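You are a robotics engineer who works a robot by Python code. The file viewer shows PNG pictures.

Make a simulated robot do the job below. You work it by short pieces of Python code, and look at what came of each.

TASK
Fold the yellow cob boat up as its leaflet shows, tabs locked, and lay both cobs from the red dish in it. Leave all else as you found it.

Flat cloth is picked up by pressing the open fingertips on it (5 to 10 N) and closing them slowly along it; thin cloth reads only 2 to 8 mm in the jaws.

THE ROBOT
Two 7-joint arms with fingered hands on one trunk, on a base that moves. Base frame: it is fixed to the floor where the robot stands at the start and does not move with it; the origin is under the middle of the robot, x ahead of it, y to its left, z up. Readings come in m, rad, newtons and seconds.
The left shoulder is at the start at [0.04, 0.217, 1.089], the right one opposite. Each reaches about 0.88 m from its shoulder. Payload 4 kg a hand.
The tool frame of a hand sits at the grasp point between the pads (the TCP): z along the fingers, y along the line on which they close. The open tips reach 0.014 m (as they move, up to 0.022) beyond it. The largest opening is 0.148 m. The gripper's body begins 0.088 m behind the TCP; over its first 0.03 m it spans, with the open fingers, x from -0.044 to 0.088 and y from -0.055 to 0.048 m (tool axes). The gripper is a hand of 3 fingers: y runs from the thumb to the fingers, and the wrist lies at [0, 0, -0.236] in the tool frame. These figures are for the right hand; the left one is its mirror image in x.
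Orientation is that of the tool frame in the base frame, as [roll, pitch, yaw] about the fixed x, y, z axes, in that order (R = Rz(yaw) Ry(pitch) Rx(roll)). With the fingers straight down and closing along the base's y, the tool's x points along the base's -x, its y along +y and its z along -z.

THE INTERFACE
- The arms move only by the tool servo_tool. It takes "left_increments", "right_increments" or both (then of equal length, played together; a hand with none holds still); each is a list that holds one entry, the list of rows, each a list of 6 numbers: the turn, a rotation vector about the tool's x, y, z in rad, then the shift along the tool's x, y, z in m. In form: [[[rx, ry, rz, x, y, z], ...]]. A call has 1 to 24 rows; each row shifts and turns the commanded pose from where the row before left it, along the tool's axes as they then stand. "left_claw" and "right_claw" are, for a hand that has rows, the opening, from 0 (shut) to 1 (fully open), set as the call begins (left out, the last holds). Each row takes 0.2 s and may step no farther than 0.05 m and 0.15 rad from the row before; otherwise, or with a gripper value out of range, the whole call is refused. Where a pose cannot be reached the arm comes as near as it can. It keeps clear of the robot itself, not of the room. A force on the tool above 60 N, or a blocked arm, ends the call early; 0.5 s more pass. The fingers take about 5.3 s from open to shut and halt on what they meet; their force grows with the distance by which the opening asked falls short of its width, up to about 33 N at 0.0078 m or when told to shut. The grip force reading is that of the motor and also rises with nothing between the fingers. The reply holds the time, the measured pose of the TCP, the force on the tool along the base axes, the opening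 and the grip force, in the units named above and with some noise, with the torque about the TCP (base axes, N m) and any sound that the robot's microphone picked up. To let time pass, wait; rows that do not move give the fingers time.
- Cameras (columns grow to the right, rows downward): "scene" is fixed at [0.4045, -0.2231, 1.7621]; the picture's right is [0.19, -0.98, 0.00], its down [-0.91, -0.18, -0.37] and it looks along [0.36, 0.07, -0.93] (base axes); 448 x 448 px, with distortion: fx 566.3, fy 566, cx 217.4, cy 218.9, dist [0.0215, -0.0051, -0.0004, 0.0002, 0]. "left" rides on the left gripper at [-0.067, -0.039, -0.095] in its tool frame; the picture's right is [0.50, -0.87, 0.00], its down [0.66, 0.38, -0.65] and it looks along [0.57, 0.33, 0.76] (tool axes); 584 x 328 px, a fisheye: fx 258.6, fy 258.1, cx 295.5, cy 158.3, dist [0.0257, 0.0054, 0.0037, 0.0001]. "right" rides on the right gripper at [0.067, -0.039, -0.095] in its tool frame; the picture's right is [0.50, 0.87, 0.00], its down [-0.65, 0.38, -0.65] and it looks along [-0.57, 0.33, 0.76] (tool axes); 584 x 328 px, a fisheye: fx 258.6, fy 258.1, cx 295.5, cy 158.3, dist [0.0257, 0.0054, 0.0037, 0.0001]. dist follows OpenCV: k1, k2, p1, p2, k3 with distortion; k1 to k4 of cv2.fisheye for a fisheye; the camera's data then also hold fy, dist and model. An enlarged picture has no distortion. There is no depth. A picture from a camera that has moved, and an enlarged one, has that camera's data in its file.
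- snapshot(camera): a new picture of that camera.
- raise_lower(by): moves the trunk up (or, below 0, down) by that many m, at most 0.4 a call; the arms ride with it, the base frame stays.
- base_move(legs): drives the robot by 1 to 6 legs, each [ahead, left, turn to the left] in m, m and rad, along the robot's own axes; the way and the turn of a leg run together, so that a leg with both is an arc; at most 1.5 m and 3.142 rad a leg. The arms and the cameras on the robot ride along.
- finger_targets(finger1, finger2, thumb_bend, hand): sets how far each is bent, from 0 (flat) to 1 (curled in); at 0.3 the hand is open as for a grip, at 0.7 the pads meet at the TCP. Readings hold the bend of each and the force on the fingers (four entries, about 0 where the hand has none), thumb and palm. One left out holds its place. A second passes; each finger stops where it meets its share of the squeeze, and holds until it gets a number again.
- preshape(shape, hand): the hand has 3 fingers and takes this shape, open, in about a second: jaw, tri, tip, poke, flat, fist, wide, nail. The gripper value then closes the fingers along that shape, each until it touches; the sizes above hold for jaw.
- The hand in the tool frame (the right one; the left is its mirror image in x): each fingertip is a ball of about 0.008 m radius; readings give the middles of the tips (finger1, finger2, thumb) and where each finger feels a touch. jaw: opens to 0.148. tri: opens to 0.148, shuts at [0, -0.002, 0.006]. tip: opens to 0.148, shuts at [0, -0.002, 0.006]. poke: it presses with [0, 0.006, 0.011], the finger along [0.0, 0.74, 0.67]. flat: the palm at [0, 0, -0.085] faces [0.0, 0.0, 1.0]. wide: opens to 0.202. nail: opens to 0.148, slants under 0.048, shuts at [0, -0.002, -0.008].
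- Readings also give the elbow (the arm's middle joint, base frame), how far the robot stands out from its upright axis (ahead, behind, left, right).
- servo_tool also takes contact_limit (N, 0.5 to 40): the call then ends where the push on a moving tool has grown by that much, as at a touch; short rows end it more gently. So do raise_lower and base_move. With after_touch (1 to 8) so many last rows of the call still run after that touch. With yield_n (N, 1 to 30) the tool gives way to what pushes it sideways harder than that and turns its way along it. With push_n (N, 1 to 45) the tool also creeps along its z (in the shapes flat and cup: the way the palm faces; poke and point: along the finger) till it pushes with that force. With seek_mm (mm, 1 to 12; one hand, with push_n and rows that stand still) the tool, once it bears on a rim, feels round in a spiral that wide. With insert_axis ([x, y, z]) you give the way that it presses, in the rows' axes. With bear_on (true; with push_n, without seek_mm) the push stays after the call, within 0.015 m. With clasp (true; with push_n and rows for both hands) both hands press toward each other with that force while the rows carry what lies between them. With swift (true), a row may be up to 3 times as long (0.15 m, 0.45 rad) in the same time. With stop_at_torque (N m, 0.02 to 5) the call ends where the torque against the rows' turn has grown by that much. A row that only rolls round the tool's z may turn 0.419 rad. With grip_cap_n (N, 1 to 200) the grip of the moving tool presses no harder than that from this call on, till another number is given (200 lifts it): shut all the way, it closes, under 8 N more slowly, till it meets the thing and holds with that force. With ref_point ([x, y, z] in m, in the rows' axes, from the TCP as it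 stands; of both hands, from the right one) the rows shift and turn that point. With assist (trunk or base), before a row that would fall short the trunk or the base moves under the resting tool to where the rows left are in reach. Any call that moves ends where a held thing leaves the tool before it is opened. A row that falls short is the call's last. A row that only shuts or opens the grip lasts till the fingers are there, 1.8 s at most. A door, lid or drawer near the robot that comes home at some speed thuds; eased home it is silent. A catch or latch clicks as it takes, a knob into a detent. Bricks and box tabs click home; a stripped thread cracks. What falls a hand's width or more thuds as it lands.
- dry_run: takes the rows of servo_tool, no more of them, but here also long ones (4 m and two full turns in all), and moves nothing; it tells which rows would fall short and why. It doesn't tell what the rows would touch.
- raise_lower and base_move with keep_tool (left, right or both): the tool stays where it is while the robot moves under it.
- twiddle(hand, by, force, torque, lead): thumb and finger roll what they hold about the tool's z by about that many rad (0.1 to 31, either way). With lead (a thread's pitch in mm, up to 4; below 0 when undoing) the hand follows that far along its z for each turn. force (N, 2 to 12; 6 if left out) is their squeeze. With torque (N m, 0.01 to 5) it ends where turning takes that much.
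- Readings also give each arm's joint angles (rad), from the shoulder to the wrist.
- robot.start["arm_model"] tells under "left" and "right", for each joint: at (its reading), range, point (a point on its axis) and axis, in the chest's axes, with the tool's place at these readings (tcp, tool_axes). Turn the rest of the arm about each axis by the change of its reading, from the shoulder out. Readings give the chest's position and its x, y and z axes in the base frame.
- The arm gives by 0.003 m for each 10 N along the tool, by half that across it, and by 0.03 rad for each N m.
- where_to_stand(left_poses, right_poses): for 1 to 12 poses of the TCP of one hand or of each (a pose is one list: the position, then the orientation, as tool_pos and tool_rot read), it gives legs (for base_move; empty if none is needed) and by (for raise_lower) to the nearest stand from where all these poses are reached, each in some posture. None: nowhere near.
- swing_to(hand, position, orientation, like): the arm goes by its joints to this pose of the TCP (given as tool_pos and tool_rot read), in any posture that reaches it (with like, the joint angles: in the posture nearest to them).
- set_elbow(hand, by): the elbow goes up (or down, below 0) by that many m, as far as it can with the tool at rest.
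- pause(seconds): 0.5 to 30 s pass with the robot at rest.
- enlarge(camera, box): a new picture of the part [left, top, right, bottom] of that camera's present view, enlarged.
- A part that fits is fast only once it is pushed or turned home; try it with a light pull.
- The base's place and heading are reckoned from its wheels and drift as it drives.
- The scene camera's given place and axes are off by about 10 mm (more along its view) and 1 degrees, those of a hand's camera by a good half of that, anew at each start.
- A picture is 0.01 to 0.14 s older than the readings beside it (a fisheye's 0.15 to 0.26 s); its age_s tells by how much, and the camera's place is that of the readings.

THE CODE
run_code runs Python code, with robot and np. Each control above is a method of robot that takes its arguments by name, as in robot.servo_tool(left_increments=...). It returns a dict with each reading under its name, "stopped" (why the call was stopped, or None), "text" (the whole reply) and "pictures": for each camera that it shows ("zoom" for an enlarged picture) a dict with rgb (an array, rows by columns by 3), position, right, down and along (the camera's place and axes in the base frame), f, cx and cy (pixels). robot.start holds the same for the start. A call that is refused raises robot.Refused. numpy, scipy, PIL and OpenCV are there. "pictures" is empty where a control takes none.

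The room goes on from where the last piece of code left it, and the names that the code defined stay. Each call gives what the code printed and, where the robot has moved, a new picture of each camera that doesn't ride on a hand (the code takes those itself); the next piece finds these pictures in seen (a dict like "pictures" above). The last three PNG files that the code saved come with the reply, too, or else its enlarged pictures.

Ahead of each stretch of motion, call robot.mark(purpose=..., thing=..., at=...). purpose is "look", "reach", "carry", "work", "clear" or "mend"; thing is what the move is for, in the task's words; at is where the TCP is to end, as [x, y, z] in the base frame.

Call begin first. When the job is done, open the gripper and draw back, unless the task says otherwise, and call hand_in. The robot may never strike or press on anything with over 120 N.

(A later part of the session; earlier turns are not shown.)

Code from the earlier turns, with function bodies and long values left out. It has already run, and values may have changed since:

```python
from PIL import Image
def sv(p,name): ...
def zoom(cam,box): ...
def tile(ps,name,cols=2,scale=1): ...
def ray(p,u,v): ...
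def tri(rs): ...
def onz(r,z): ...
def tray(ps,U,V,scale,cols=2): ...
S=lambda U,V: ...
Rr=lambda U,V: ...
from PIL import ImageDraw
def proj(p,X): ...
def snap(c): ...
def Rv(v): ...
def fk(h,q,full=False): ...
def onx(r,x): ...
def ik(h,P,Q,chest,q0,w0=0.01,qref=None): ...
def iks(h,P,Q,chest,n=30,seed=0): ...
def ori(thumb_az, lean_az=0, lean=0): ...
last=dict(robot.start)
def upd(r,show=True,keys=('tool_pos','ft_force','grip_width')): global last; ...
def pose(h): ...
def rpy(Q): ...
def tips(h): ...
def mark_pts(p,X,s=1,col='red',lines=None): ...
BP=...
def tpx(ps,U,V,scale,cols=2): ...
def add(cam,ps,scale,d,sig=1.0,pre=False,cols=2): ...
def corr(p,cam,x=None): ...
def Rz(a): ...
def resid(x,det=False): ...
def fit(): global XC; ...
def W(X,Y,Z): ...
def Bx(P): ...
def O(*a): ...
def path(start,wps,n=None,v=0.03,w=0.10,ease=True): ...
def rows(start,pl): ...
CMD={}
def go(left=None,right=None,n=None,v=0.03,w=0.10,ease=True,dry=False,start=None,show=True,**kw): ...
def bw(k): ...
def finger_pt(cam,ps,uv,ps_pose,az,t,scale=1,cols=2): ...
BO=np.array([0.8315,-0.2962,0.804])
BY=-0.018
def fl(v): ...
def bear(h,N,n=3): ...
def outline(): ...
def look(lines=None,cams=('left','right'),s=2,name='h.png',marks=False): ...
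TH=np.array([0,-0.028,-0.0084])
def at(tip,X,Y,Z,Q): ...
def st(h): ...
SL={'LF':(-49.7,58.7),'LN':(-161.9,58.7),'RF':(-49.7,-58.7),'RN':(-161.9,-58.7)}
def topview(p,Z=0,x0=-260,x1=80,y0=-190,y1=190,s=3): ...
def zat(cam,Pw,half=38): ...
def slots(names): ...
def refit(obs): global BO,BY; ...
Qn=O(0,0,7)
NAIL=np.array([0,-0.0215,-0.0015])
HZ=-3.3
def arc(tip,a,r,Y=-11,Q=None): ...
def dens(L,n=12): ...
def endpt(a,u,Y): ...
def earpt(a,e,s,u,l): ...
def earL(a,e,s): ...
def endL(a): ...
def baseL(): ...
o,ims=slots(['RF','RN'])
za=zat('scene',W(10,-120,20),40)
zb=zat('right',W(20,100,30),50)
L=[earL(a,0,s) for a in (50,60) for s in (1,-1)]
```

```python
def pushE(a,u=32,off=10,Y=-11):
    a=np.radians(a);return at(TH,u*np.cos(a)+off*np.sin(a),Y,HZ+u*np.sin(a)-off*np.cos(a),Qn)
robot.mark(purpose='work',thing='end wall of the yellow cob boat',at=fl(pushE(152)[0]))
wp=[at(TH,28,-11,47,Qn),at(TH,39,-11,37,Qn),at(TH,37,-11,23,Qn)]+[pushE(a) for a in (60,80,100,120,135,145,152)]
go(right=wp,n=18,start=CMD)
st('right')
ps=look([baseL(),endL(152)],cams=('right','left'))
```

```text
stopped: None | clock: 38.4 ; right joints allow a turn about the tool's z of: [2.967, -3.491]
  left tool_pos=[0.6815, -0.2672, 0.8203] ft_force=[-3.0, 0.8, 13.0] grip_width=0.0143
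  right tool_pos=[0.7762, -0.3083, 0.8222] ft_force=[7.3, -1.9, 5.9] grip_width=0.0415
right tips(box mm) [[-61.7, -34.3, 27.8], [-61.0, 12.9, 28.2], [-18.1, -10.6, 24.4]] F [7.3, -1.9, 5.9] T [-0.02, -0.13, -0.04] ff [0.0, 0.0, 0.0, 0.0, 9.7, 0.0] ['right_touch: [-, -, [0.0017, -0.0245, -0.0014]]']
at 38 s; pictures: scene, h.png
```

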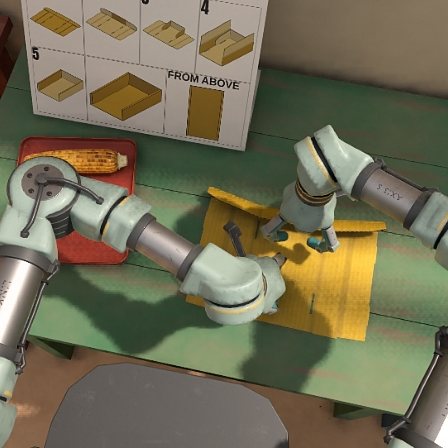

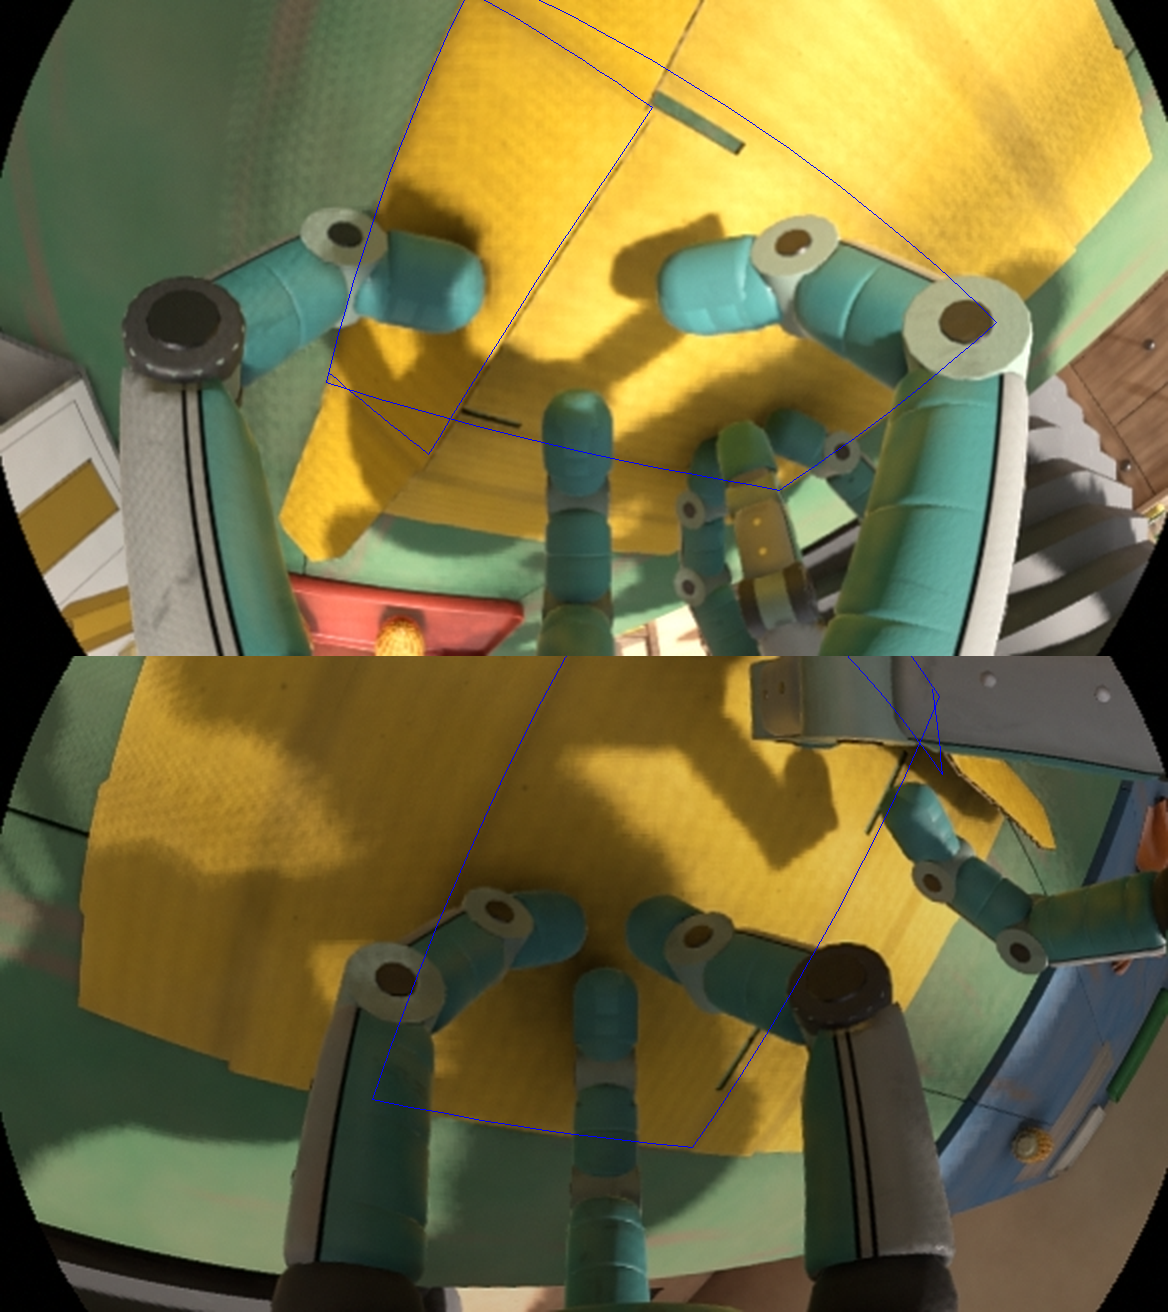

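```python
robot.mark(purpose='clear',thing='end wall of the yellow cob boat',at=fl(at(TH,26,-11,34,Qn)[0]))
go(right=[pushE(135,31),pushE(115,32),pushE(95,34),at(TH,26,-11,36,Qn)],n=8,start=CMD)
st('right')
o,ims=slots(['RF','RN']);print(o)
za=zat('scene',W(10,-120,20),40);zb=zat('right',W(20,100,30),50)
L=[earL(a,0,s) for a in (70,90) for s in (1,-1)]
tile([mark_pts(za,None,1.6,lines=L),mark_pts(zb,None,1.25,lines=L)],'a.png')
ps=look([baseL()]+[endL(a) for a in (70,80,90)],cams=('right',))
```

```text
stopped: None | clock: 40.7 ; right joints allow a turn about the tool's z of: [3.142, -3.316]
  left tool_pos=[0.6824, -0.2662, 0.8196] ft_force=[-0.4, 2.5, 13.3] grip_width=0.0137
  right tool_pos=[0.8216, -0.3103, 0.8341] ft_force=[0.5, 0.3, 0.2] grip_width=0.0399
right tips(box mm) [[-16.1, -34.4, 39.9], [-15.4, 12.8, 40.2], [26.5, -9.5, 34.2]] F [0.5, 0.3, 0.2] T [0.04, -0.04, -0.01] ff [0.0, 0.1, 0.0, 0.1, 0.1, 0.0] []
{'RF': array([-49.625, -58.851]), 'RN': array([-162.125 ,  -58.7772])}
at 41 s; pictures: scene, a.png, h.png
```

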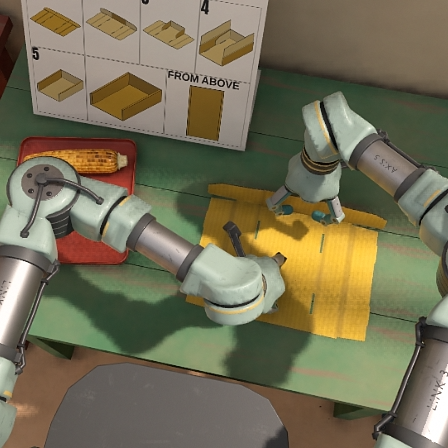

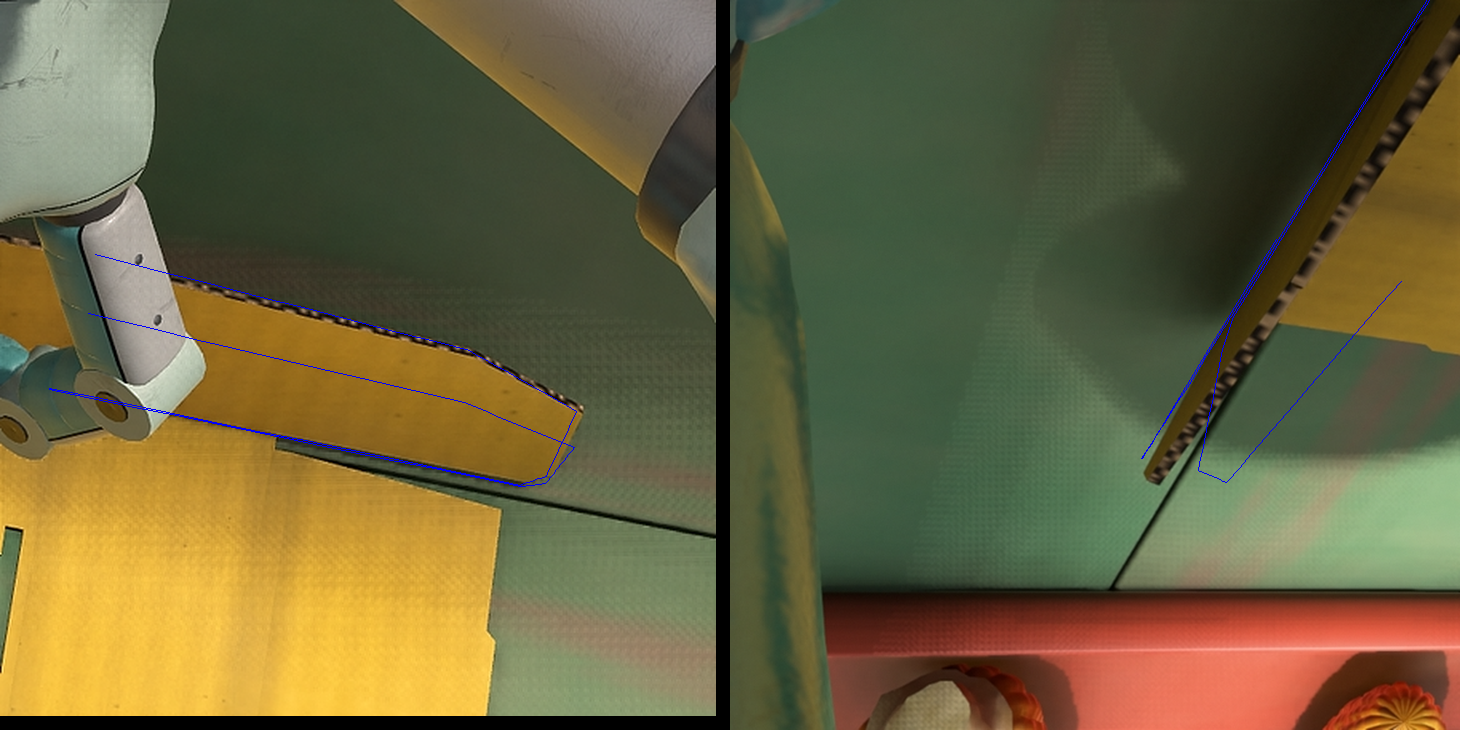

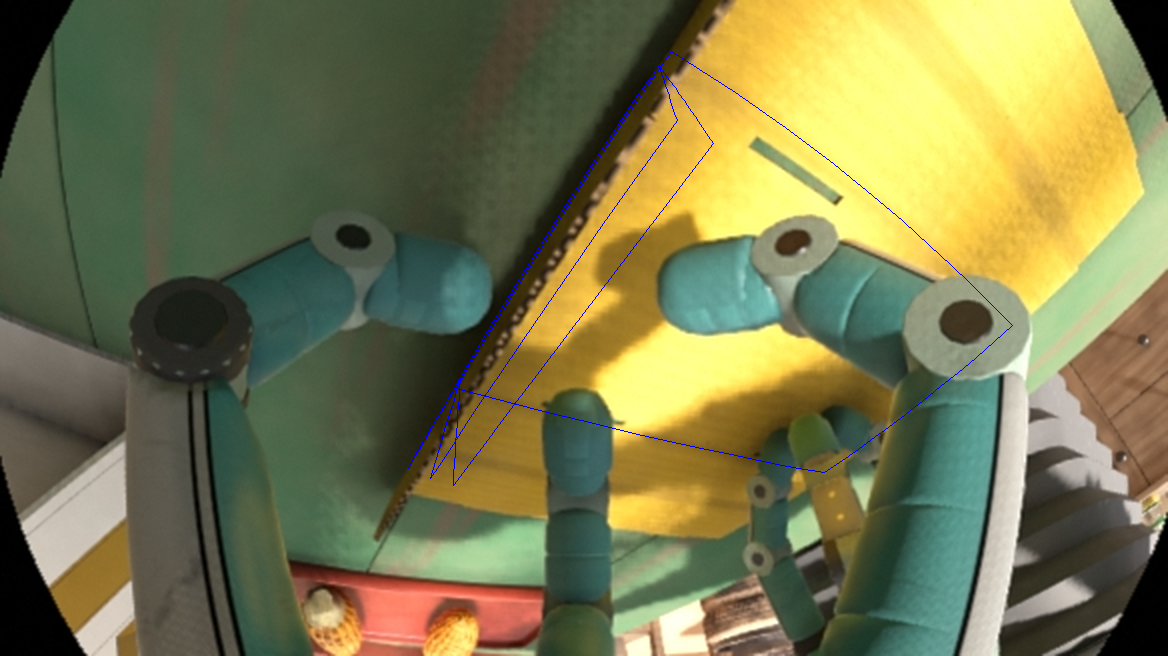

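```python
AZ={'right':(30,150,270),'left':(150,30,270)}
def chain(kind,r=None):
    b=np.array([38.,-88]);L1,L2,L3=49,34,21
    if kind=='flat': return np.array([b,[39,-39],[39.5,-6],[40,15]])
    if kind=='nail': t=np.array([r,-8.4]);s=np.radians(70)
    else: t=np.array([r,6.]);s=np.radians(np.interp(r,[8,13.4,40,82],[44,42,25,-16]))
    d=t+L3*np.array([np.sin(s),-np.cos(s)]);v=d-b;D=min(np.linalg.norm(v),L1+L2-1e-3);v=v/np.linalg.norm(v)
    a=(L1**2-L2**2+D*D)/(2*D);k=b+a*v+np.sqrt(L1**2-a*a)*np.array([v[1],-v[0]])
    return np.array([b,k,d,t])
def spheres(h,PQ,cfg):
    P,Q=PQ;S_=[];nm=[]
    for i,(az,c) in enumerate(zip(AZ[h],cfg)):
        c=chain(*c);e=np.array([np.cos(np.radians(az)),np.sin(np.radians(az))])
        for j in range(3):
            for t in np.linspace(0,1,6): p=c[j]+(c[j+1]-c[j])*t;S_.append([*(e*p[0]),p[1],(10,9,8)[j]]);nm.append(f'f{i}.{j}')
    az=np.radians(-30 if h=='right' else 210);e=np.array([np.cos(az),np.sin(az)])
    for r_,z_,R_ in ((86,-104,18),(70,-115,11),(55,-124,11)): S_.append([*(e*r_),z_,R_]);nm.append('cam')
    for a in np.arange(12)*np.pi/6: S_.append([32*np.cos(a),32*np.sin(a),-103,17]);nm.append('body')
    for z_,R_ in ((-130,40),(-160,35),(-195,45),(-236,55)): S_.append([0,0,z_,R_]);nm.append('wrist')
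    S_=np.array(S_);return np.c_[Bx(P+S_[:,:3]@Q.T/1000),S_[:,3]],np.array(nm)
def gap(A,B):
    (a,na),(b,nb)=A,B;D=np.linalg.norm(a[:,None,:3]-b[None,:,:3],axis=2)-a[:,None,3]-b[None,:,3];i,j=np.unravel_index(D.argmin(),D.shape);return round(D[i,j],1),str(na[i]),str(nb[j])
def sub(A,excl): m=np.array([not any(n.startswith(e) for e in excl) for n in A[1]]);return A[0][m],A[1][m]
def cloud(pts,n): pts=np.array(pts);return np.c_[pts,np.ones(len(pts))],np.array([n]*len(pts))
def earC(a,e,s): return cloud([earpt(a,e,s,u,l) for l in np.arange(0,101,4) for u in np.linspace(1,np.interp(l,[0,75,100],[41,35.6,25]),8)],'ear')
def endC(a): return cloud([endpt(a,u,y) for u in np.linspace(0,42,8) for y in np.arange(-61,62,4)],'end')
LH=spheres('left',pose('left'),[('jaw',14)]*3);RH=spheres('right',pose('right'),[('nail',28)]*3)
print(gap(LH,RH))
p=corr(zoom('scene',[190,90,400,330]),'scene');s=2.2
im=Image.fromarray(p['rgb']).resize((int(448*s),)*2,Image.LANCZOS);d=ImageDraw.Draw(im)
for A in (LH,RH):
    for c in A[0][::1]:
        X=W(*c[:3]);u,v=proj(p,X)[0]*s;R_=c[3]/1000*p['f']*s/((X-p['position'])@p['along']);d.ellipse([u-R_,v-R_,u+R_,v+R_],outline='red')
im.save('a.png')
```

```text
(np.float64(78.3), 'f2.0', 'f1.0')
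at 41 s; pictures: a.png
```

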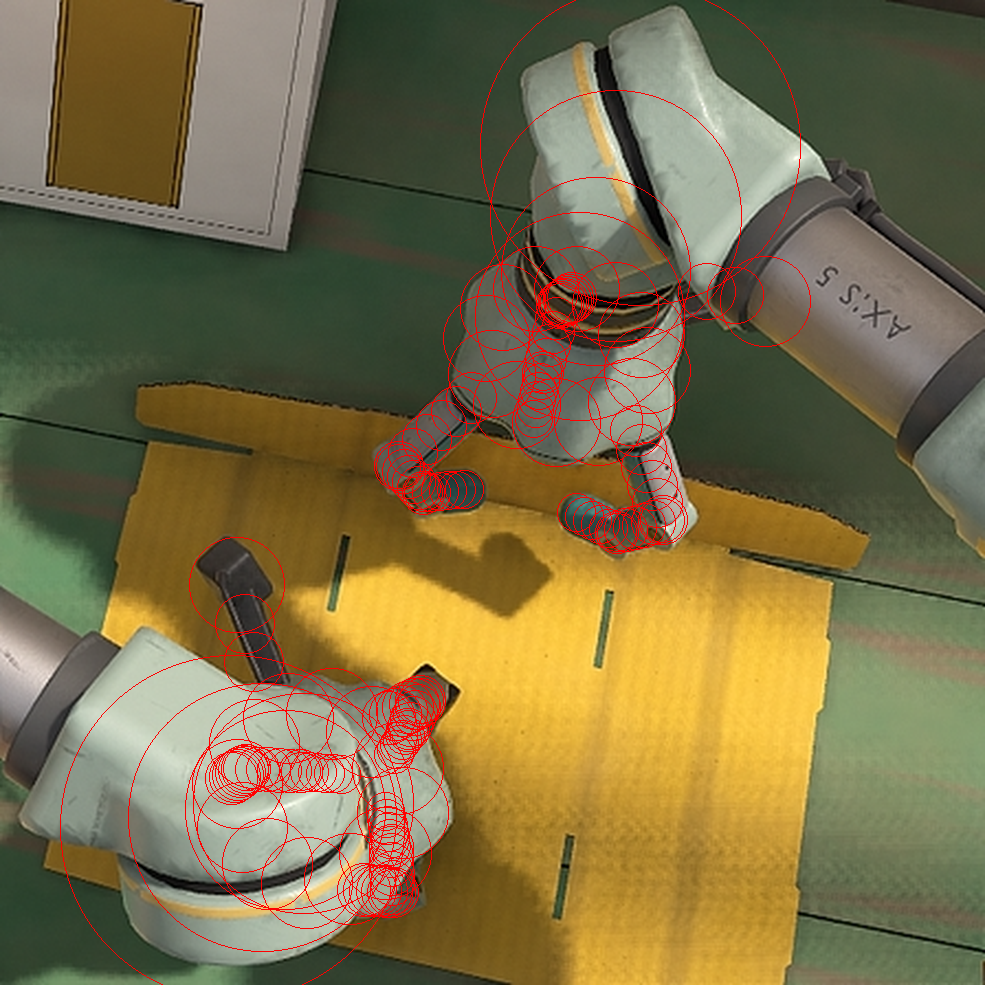

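```python
Qe=O(0,120,7)
ROD=np.array([-0.0346,0.02,0.015])
tg=at(ROD,31,-123,46,Qe)
robot.mark(purpose='reach',thing='right ear of the yellow cob boat',at=fl(tg[0]))
go(right=[(W(4,-25,50),Qn),(W(25,-90,64),Qe),tg],n=9,show=False)
upd(robot.finger_targets(finger2=0.0,hand='right'))
st('right');print(last['right_fingertips'],last['right_bend'],last['right_shape'])
ps=look(cams=('right',))
```

```text
stopped: None | clock: 44.5
  left tool_pos=[0.6826, -0.2658, 0.8197] ft_force=[-0.1, 4.6, 15.2] grip_width=0.0133
  right tool_pos=[0.8683, -0.4574, 0.8708] ft_force=[0.4, -0.4, -0.8] grip_width=0.0333
right tips(box mm) [[34.7, -178.4, 76.8], [8.9, -84.6, 59.5], [77.9, -153.9, 75.8]] F [0.4, -0.4, -0.8] T [-0.01, 0.0, -0.01] ff [0.1, 0.0, 0.1, 0.0, 0.0, 0.0] []
[[0.0239, 0.0147, -0.0083], [-0.0711, 0.0413, -0.0029], [-0.0008, -0.0284, -0.0075]] [0.63, 0.31, 0.47] fingers
at 44 s; pictures: scene, h.png
```

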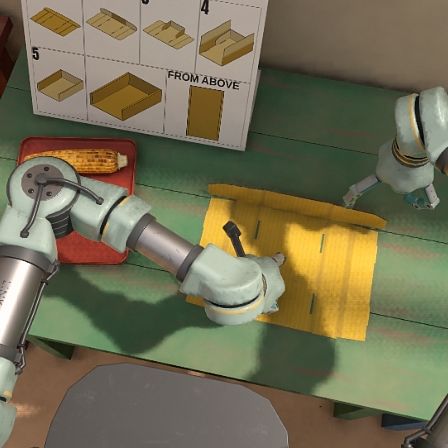

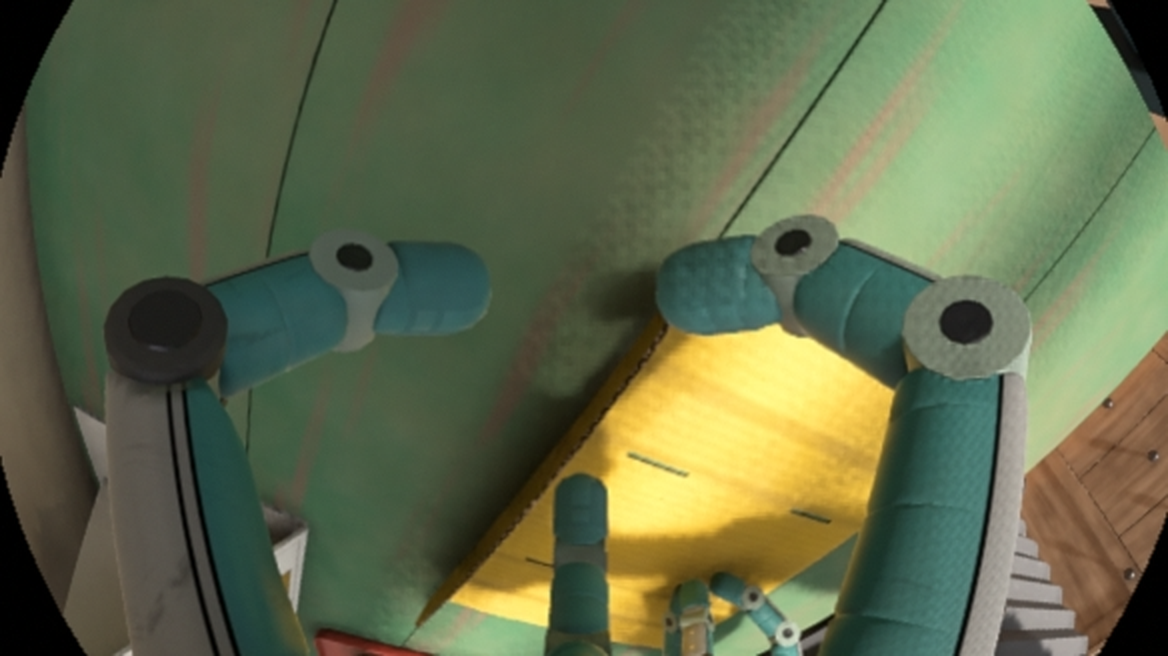

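```python
upd(robot.pause(seconds=1.0),False)
st('right');print(last['right_fingertips'],last['right_bend'],last['right_shape'],last['clock'])
```

```text
right tips(box mm) [[34.6, -178.5, 76.7], [-2.9, -63.0, 62.8], [77.8, -154.0, 75.7]] F [-0.3, -0.5, 0.6] T [-0.06, -0.02, 0.01] ff [0.1, 0.1, 0.0, 0.0, 0.1, 0.0] []
[[0.0239, 0.0147, -0.0083], [-0.0923, 0.0528, -0.0093], [-0.0008, -0.0284, -0.0075]] [0.63, 0.09, 0.46] fingers 45.5
at 45 s; pictures: scene
```

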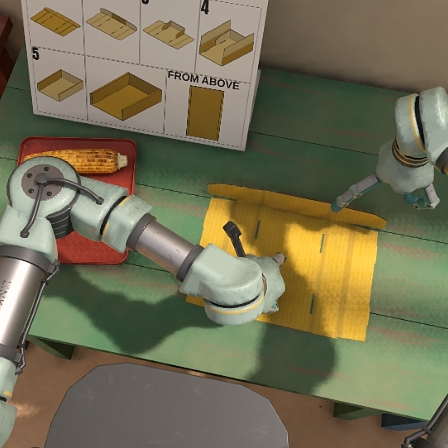

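```python
import re,json
def tipsnow(h):
    t=robot.dry_run(**{h+'_increments':[[[0]*6]]})['text']
    return np.array(json.loads(re.search(r'\[\[.*\]\]',t).group(0)))
P,Q=pose('right');T=(tipsnow('right')-P)@Q;print(T);ROD=T[1]
_chain=chain
def chain(kind,r=None):
    if kind=='flat':
        b=np.array([38.,-88]);t=np.array([np.hypot(*ROD[:2]),ROD[2]])*1000;return np.array([b+(t-b)*k for k in (0,.47,.8,1)])
    return _chain(kind,r)
Qe=O(0,120,20)
def rodE(e,s,a=72,u=24,l=62,off=9,Q=None):
    p=earpt(a,e,s,u,l);n=earpt(a,e+90,s,u,1)-earpt(a,e+90,s,u,0);p=p-n*off
    return at(ROD,p[0],p[1],p[2]-2.3,Qe if Q is None else Q)
cfg=[('nail',28),('flat',),('nail',28)]
for s in (-1,1):
    for e in (0,30,60,90,120,145,165):
        A=spheres('right',rodE(e,s),cfg);A[0][:,2]+=2.3
        print(s,e,'LH',gap(A,LH),'rod-ear',gap(A,earC(72,e,s)),'other-ear',gap(sub(A,['f1']),earC(72,e,s)),'end',gap(A,endC(72))[0],'R ear',gap(A,earC(72,85,-1))[:2] if s>0 else '', 'ear-LH',gap(LH,earC(72,e,s))[0])
```

```text
[[ 0.025   0.0137 -0.0074]
 [-0.0912  0.053  -0.0084]
 [ 0.0003 -0.0283 -0.0077]]
-1 0 LH (np.float64(183.3), 'f1.2', 'f2.1') rod-ear (np.float64(-1.1), 'f1.2', 'ear') other-ear (np.float64(82.3), 'f0.2', 'ear') end 53.9 R ear  ear-LH 142.5
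-1 30 LH (np.float64(159.3), 'f1.2', 'f2.1') rod-ear (np.float64(0.5), 'f1.2', 'ear') other-ear (np.float64(87.8), 'body', 'ear') end 53.8 R ear  ear-LH 142.5
-1 60 LH (np.float64(128.5), 'f1.2', 'f2.1') rod-ear (np.float64(0.5), 'f1.2', 'ear') other-ear (np.float64(90.0), 'body', 'ear') end 53.6 R ear  ear-LH 123.8
-1 90 LH (np.float64(97.2), 'f1.2', 'f2.1') rod-ear (np.float64(0.3), 'f1.2', 'ear') other-ear (np.float64(92.4), 'body', 'ear') end 53.4 R ear  ear-LH 74.9
-1 120 LH (np.float64(77.9), 'f1.2', 'f2.1') rod-ear (np.float64(0.3), 'f1.2', 'ear') other-ear (np.float64(67.9), 'f2.2', 'ear') end 49.0 R ear  ear-LH 42.7
-1 145 LH (np.float64(80.5), 'f1.2', 'f2.1') rod-ear (np.float64(0.2), 'f1.2', 'ear') other-ear (np.float64(53.9), 'f2.2', 'ear') end 33.7 R ear  ear-LH 63.0
-1 165 LH (np.float64(94.3), 'f1.2', 'f2.1') rod-ear (np.float64(0.2), 'f1.2', 'ear') other-ear (np.float64(52.2), 'f0.2', 'ear') end 15.5 R ear  ear-LH 95.9
1 0 LH (np.float64(99.2), 'body', 'cam') rod-ear (np.float64(-1.2), 'f1.2', 'ear') other-ear (np.float64(55.8), 'f0.2', 'ear') end 31.1 R ear (np.float64(64.2), 'f0.1') ear-LH 127.4
1 30 LH (np.float64(72.2), 'body', 'cam') rod-ear (np.float64(-3.0), 'f1.2', 'ear') other-ear (np.float64(51.6), 'f0.2', 'ear') end 22.8 R ear (np.float64(60.7), 'f0.1') ear-LH 105.5
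1 60 LH (np.float64(56.7), 'body', 'cam') rod-ear (np.float64(-3.9), 'f1.2', 'ear') other-ear (np.float64(57.0), 'f2.2', 'ear') end 33.5 R ear (np.float64(48.7), 'f0.1') ear-LH 69.3
1 90 LH (np.float64(60.7), 'f1.0', 'cam') rod-ear (np.float64(-3.6), 'f1.2', 'ear') other-ear (np.float64(79.6), 'f2.2', 'ear') end 35.8 R ear (np.float64(34.6), 'f0.1') ear-LH 43.2
1 120 LH (np.float64(61.9), 'f1.1', 'f2.0') rod-ear (np.float64(-2.4), 'f1.2', 'ear') other-ear (np.float64(86.8), 'body', 'ear') end 35.9 R ear (np.float64(27.0), 'f0.2') ear-LH 34.3
1 145 LH (np.float64(74.6), 'f1.2', 'f2.1') rod-ear (np.float64(-0.8), 'f1.2', 'ear') other-ear (np.float64(85.6), 'f0.2', 'ear') end 33.7 R ear (np.float64(36.7), 'f0.2') ear-LH 72.5
1 165 LH (np.float64(93.1), 'f1.2', 'f2.1') rod-ear (np.float64(0.2), 'f1.2', 'ear') other-ear (np.float64(79.2), 'f0.2', 'ear') end 15.5 R ear (np.float64(45.7), 'f0.2') ear-LH 104.6
at 45 s; pictures: scene
```

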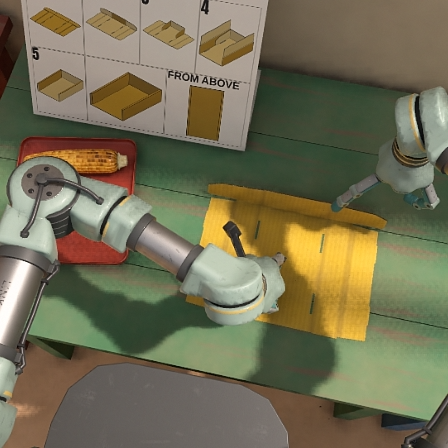

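```python
def earwp(s,emax=163,aend=64):
    return [rodE(e,s,a=a) for e,a in ((10,74),(30,75),(55,74),(80,72),(105,70),(130,67),(150,65),(emax,aend))]
wp=[at(ROD,24,-108,52,Qe),at(ROD,25,-123,26,Qe)]+earwp(-1)
go(right=wp,n=22,dry=True)
robot.mark(purpose='work',thing='right ear of the yellow cob boat',at=fl(wp[-1][0]))
t=robot.dry_run(right_increments=[rows(pose('right'),path(pose('right'),wp,22))])['text']
if 'every row is in reach' in t:
    go(right=wp,n=22);st('right')
    ps=look([baseL(),endL(64),earL(64,163,-1)],cams=('right','left'))
```

```text
22 every row is in reach
right fingertips at the last pose, as now bent (base frame): [[0.843, -0.415, 0.874], [0.811, -0.304, 0.834], [0.885, -0.393, 0.874]]
stopped: None | clock: 51.3 ; right joints allow a turn about the tool's z of: [2.793, -3.491]
  left tool_pos=[0.6824, -0.2657, 0.8197] ft_force=[-0.9, 3.1, 15.2] grip_width=0.0132
  right tool_pos=[0.8602, -0.3957, 0.8607] ft_force=[0.0, 0.2, 0.2] grip_width=0.0333
right tips(box mm) [[22.8, -115.0, 68.9], [-15.1, 1.5, 30.4], [66.1, -90.6, 68.5]] F [0.0, 0.2, 0.2] T [0.04, -0.02, -0.02] ff [0.0, 0.0, 0.0, 0.1, 0.0, 0.0] []
at 51 s; pictures: scene, h.png
```

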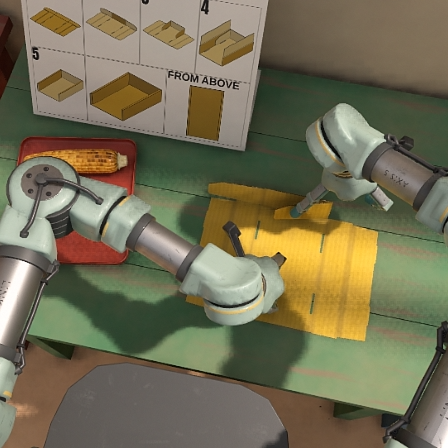

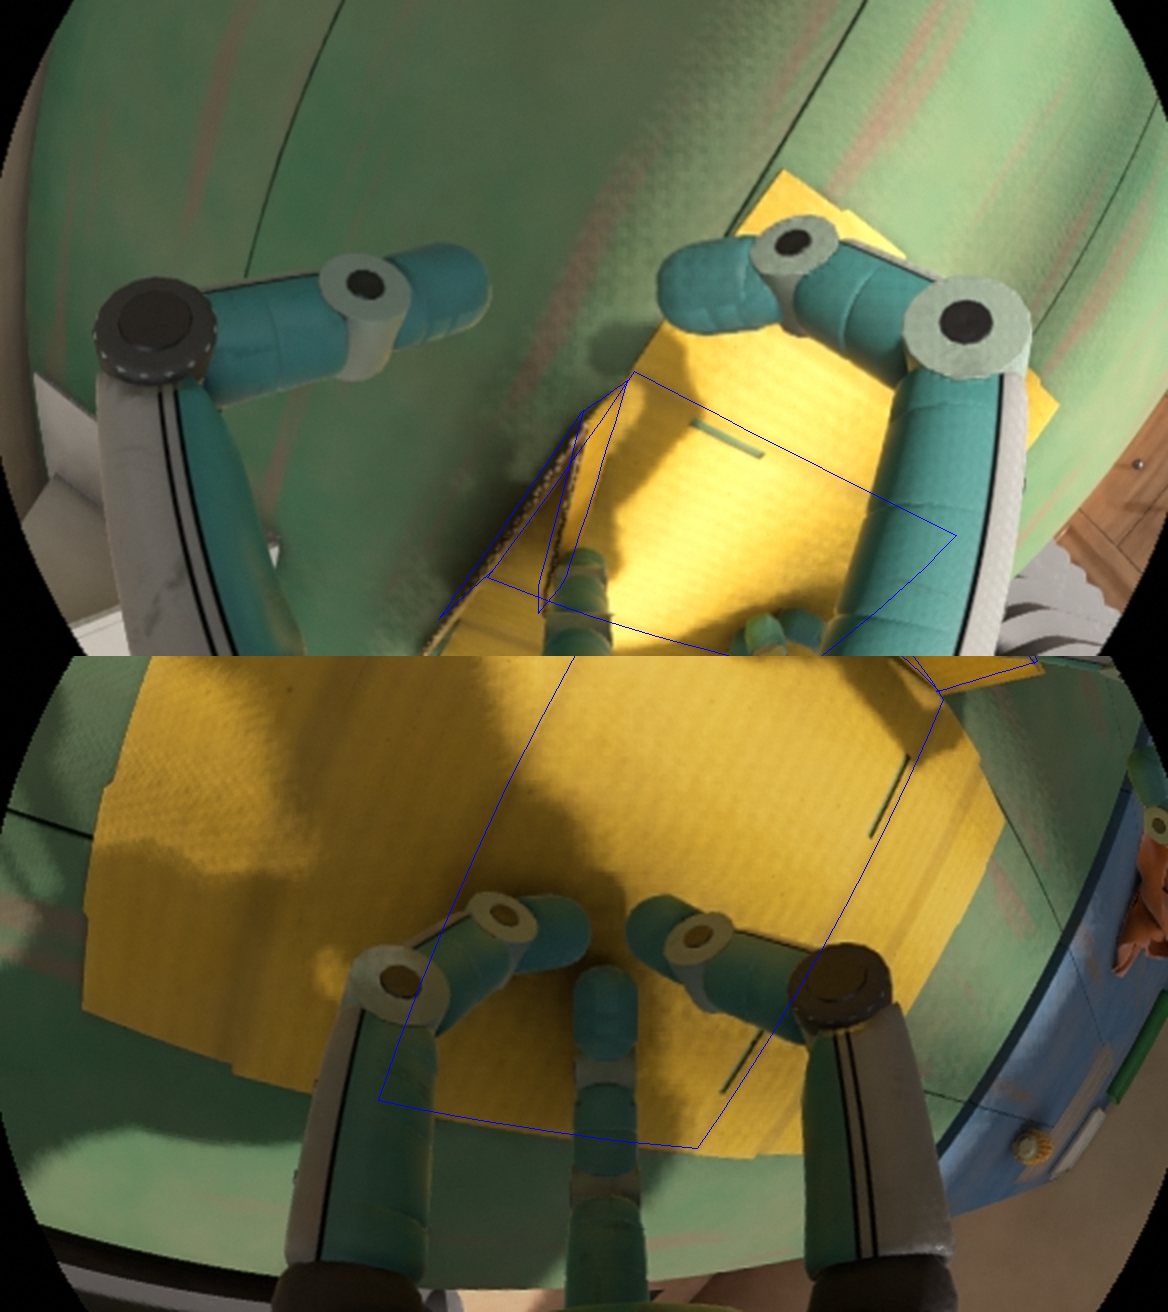

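```python
go(right=[rodE(174,-1,a=66)],n=3,start=CMD,show=False);st('right')
zb=zat('right',W(5,0,30),50);a1=mark_pts(zb,None,1,lines=[endL(66),earL(66,174,-1)])
robot.mark(purpose='reach',thing='left ear of the yellow cob boat',at=fl(at(ROD,22,95,56,Qe)[0]))
go(right=[rodE(150,-1,a=68,u=27,l=68),rodE(128,-1,a=70,u=38,l=76),at(ROD,-40,25,68,Qe),at(ROD,22,95,56,Qe)],n=12,start=CMD)
st('right')
za=zat('scene',W(-40,-60,20),45)
tile([a1,mark_pts(za,None,1.3,lines=[endL(72),earL(72,90,-1)])],'a.png')
ps=look([baseL(),endL(72),earL(72,90,-1)],cams=('right','left'))
```

```text
right tips(box mm) [[31.9, -110.6, 64.9], [-6.0, 5.8, 26.3], [75.2, -86.2, 64.3]] F [0.8, 0.0, -0.3] T [0.02, 0.01, 0.03] ff [0.1, 0.3, 0.0, 0.1, 0.1, 0.0] []
stopped: None | clock: 55.4 ; right joints allow a turn about the tool's z of: [2.967, -3.316]
  left tool_pos=[0.6822, -0.2659, 0.82] ft_force=[-0.1, 2.2, 16.0] grip_width=0.0129
  right tool_pos=[0.8986, -0.2976, 0.8874] ft_force=[-0.3, -0.1, -0.7] grip_width=0.0333
right tips(box mm) [[57.3, -15.4, 95.8], [18.9, 100.8, 57.1], [100.5, 9.1, 95.0]] F [-0.3, -0.1, -0.7] T [0.01, 0.02, 0.03] ff [0.0, 0.1, 0.1, 0.0, 0.0, 0.1] []
at 55 s; pictures: scene, a.png, h.png
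```

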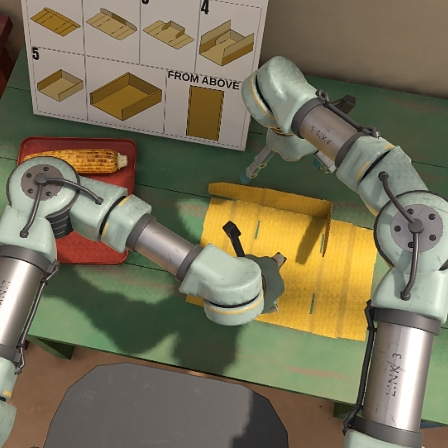

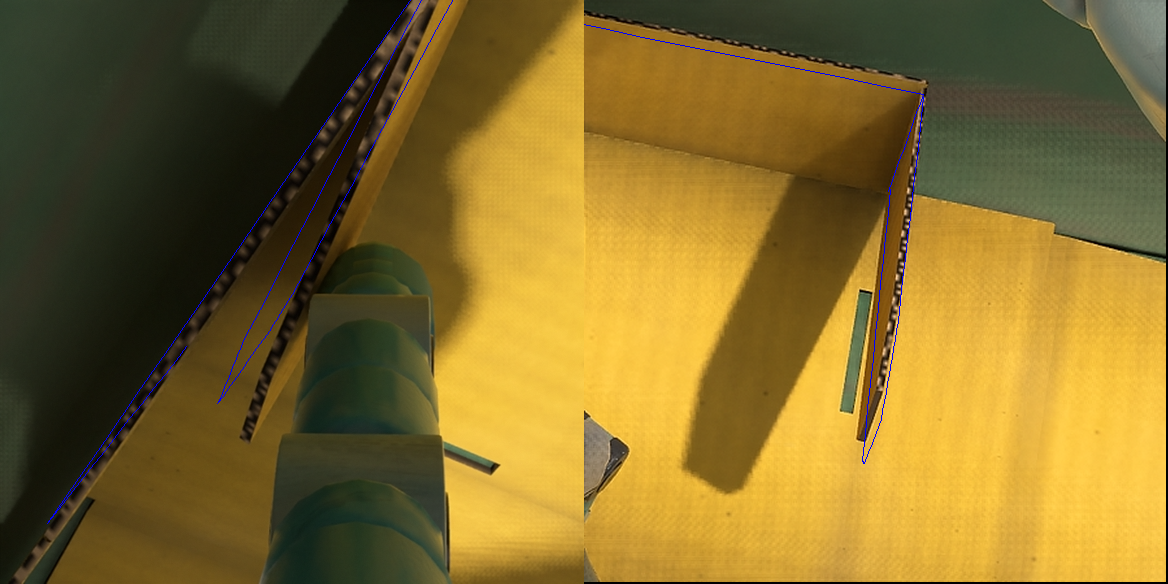

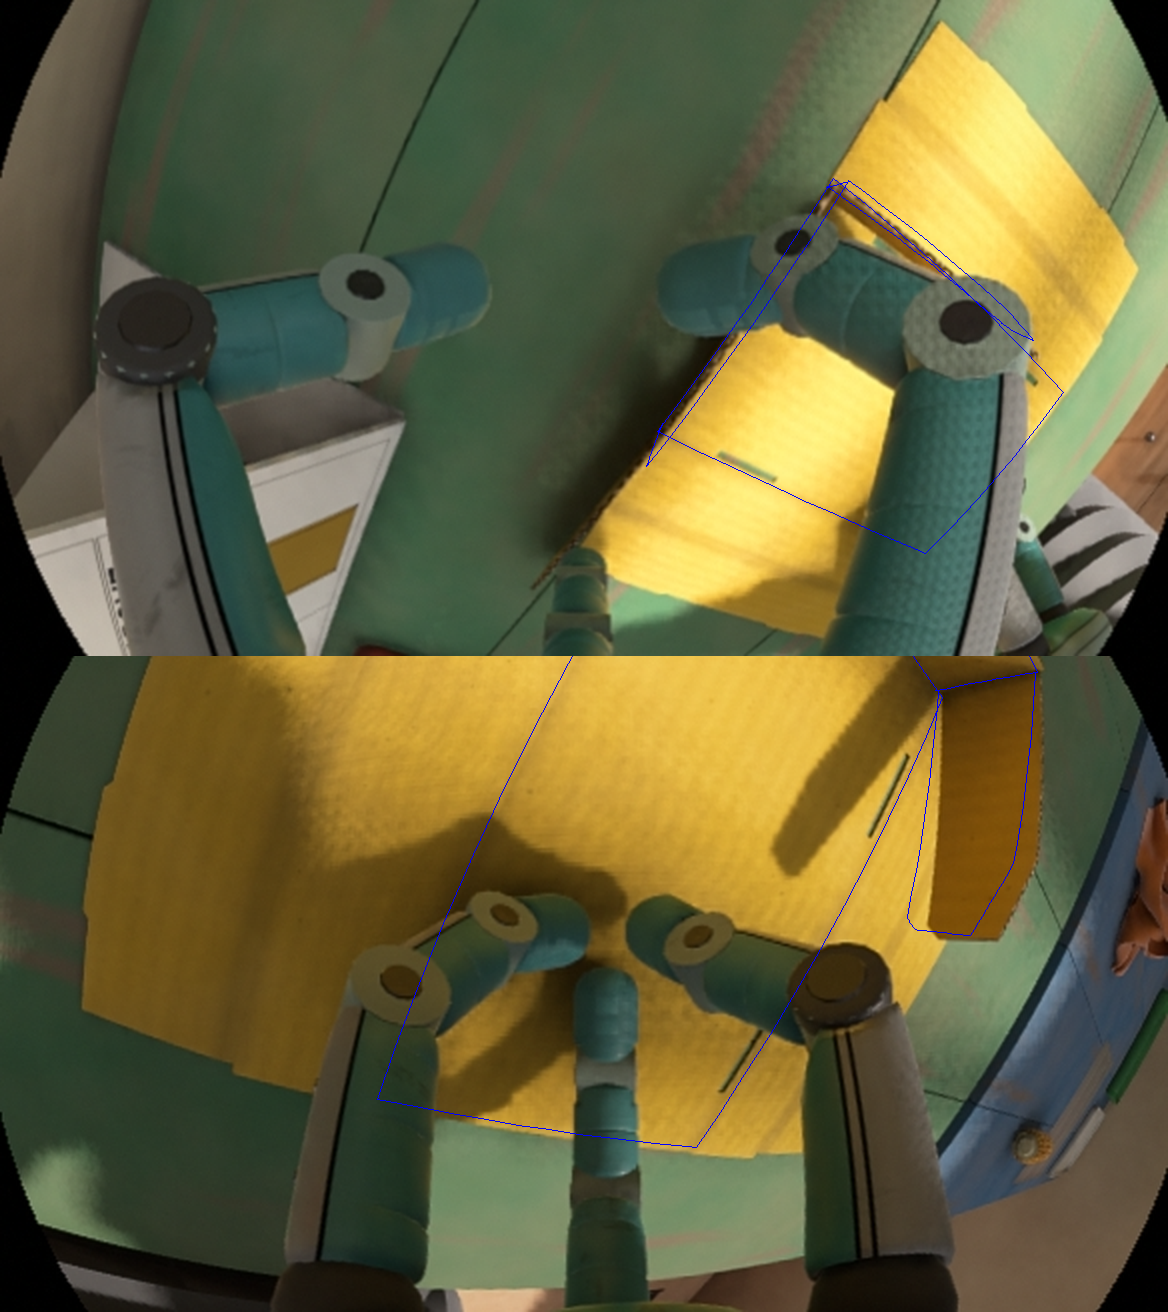

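```python
def ok(h,wp,n,start=None):
    s=start or pose(h);t=robot.dry_run(**{h+'_increments':[rows(s,path(s,wp,n))]})['text']
    if 'every row is in reach' not in t: print(t);return False
    return True
wp=[at(ROD,29,118,42,Qe),at(ROD,26,123,25,Qe)]+[rodE(e,1,a=a,off=o_) for e,a,o_ in ((10,70,10),(30,72,12),(55,72,12),(80,72,12),(105,70,12),(130,68,10),(152,66,9),(171,66,9))]
robot.mark(purpose='work',thing='left ear of the yellow cob boat',at=fl(wp[-1][0]))
if ok('right',wp,20):
    go(right=wp,n=20,start=CMD);st('right')
    zb=zat('right',W(5,0,30),60);za=zat('scene',W(-20,0,20),55)
    L=[endL(66),earL(66,168,1)]
    tile([mark_pts(zb,None,1,lines=L),mark_pts(za,None,1.3,lines=L)],'a.png')
```

```text
stopped: None | clock: 60.0 ; right joints allow a turn about the tool's z of: [2.793, -3.491]
  left tool_pos=[0.6812, -0.2666, 0.8189] ft_force=[-4.0, 1.3, 13.4] grip_width=0.0133
  right tool_pos=[0.866, -0.3908, 0.8581] ft_force=[0.3, -0.8, -0.4] grip_width=0.0333
right tips(box mm) [[28.5, -109.9, 66.4], [-9.0, 4.7, 27.9], [71.7, -85.4, 65.7]] F [0.3, -0.8, -0.4] T [0.03, -0.01, 0.01] ff [0.0, 0.0, 0.0, 0.0, 0.0, 0.0] []
at 60 s; pictures: scene, a.png
```

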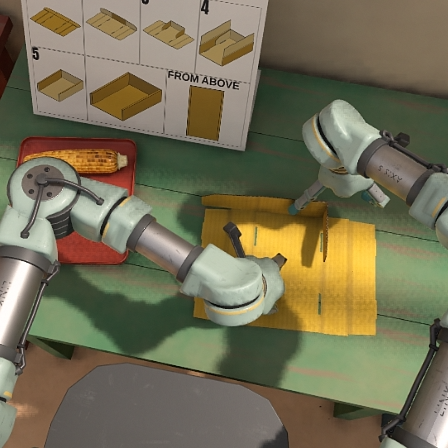

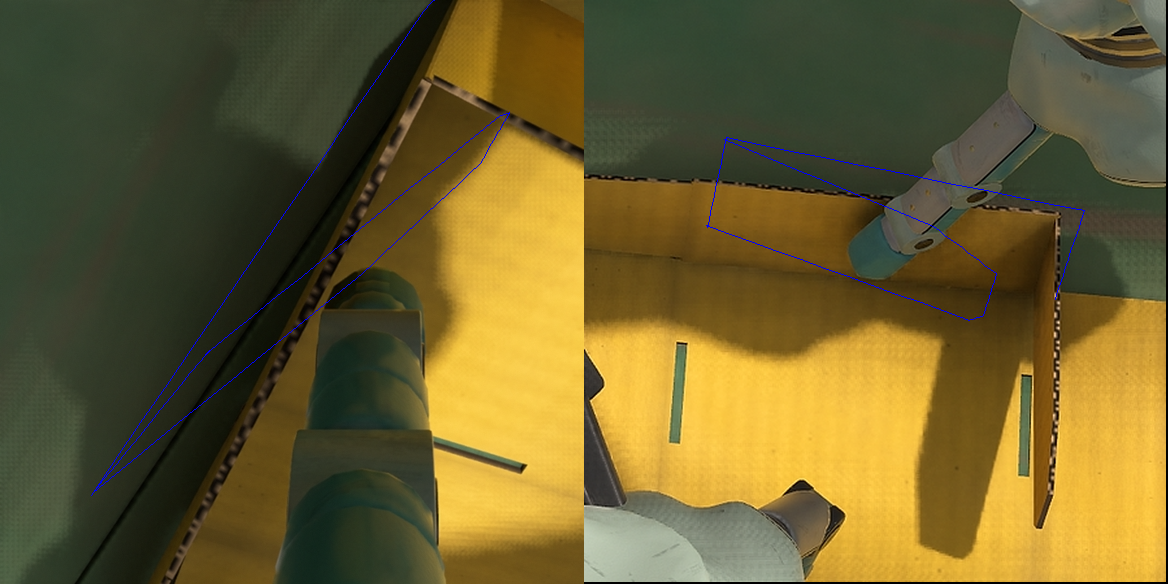

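```python
def gp(p,U,V,scale=1,Z=0,ox=0,oy=0): return Bx(onz(ray(p,(U-ox+.5)/scale-.5,(V-oy+.5)/scale-.5),BO[2]+Z/1000))[:2]
refit([(BP[k],gp(za,*uv,1.3,ox=584)) for k,uv in {'LFf':(682,342),'LFn':(674,443),'RFf':(1026,375),'RFn':(1023,476),'cutL':(681,258)}.items()])
o,ims=slots(['RF','RN','LF']);print(o)
if len(o)>=2: refit([(SL[k],v) for k,v in o.items()])
print(BO,BY);st('left');st('right')
z1=zat('scene',W(0,110,10),37);z2=zat('right',W(0,110,10),40);z3=zat('scene',W(0,-100,10),37);z4=zat('left',W(0,-65,5),35)
tile([mark_pts(z1,None,1.3),z2,mark_pts(z3,None,1.3),z4],'a.png')
ps=look([baseL(),endL(70),earL(70,90,-1)],cams=('right','left'))
```

```text
shift [-5.8343  6.9629] turn deg 6.923626246720204 res 0.3326955134751586
{'RF': array([-49.75  , -58.9274]), 'RN': array([-162.25  ,  -59.0211]), 'LF': array([-49.75  ,  58.8812])}
shift [-0.1617 -0.0703] turn deg 0.03428568192162322 res 0.2812962394422911
[ 0.8189 -0.2929  0.804 ] 0.08128229742551482
left tips(box mm) [[-130.2, 48.7, 6.3], [-145.2, 31.9, 7.5], [-123.0, 28.6, 15.9]] F [-4.0, 1.3, 13.4] T [0.09, 0.09, 0.01] ff [6.8, 7.2, 0.0, 0.1, 0.0, 0.0] ['left_touch: [[-0.008, 0.0093, 0.0156], [0.0057, 0.0108, 0.0134], -]']
right tips(box mm) [[20.1, -120.1, 66.4], [-3.2, -1.8, 27.9], [65.9, -101.0, 65.7]] F [0.3, -0.8, -0.4] T [0.03, -0.01, 0.01] ff [0.0, 0.0, 0.0, 0.0, 0.0, 0.0] []
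at 60 s; pictures: a.png, h.png
```

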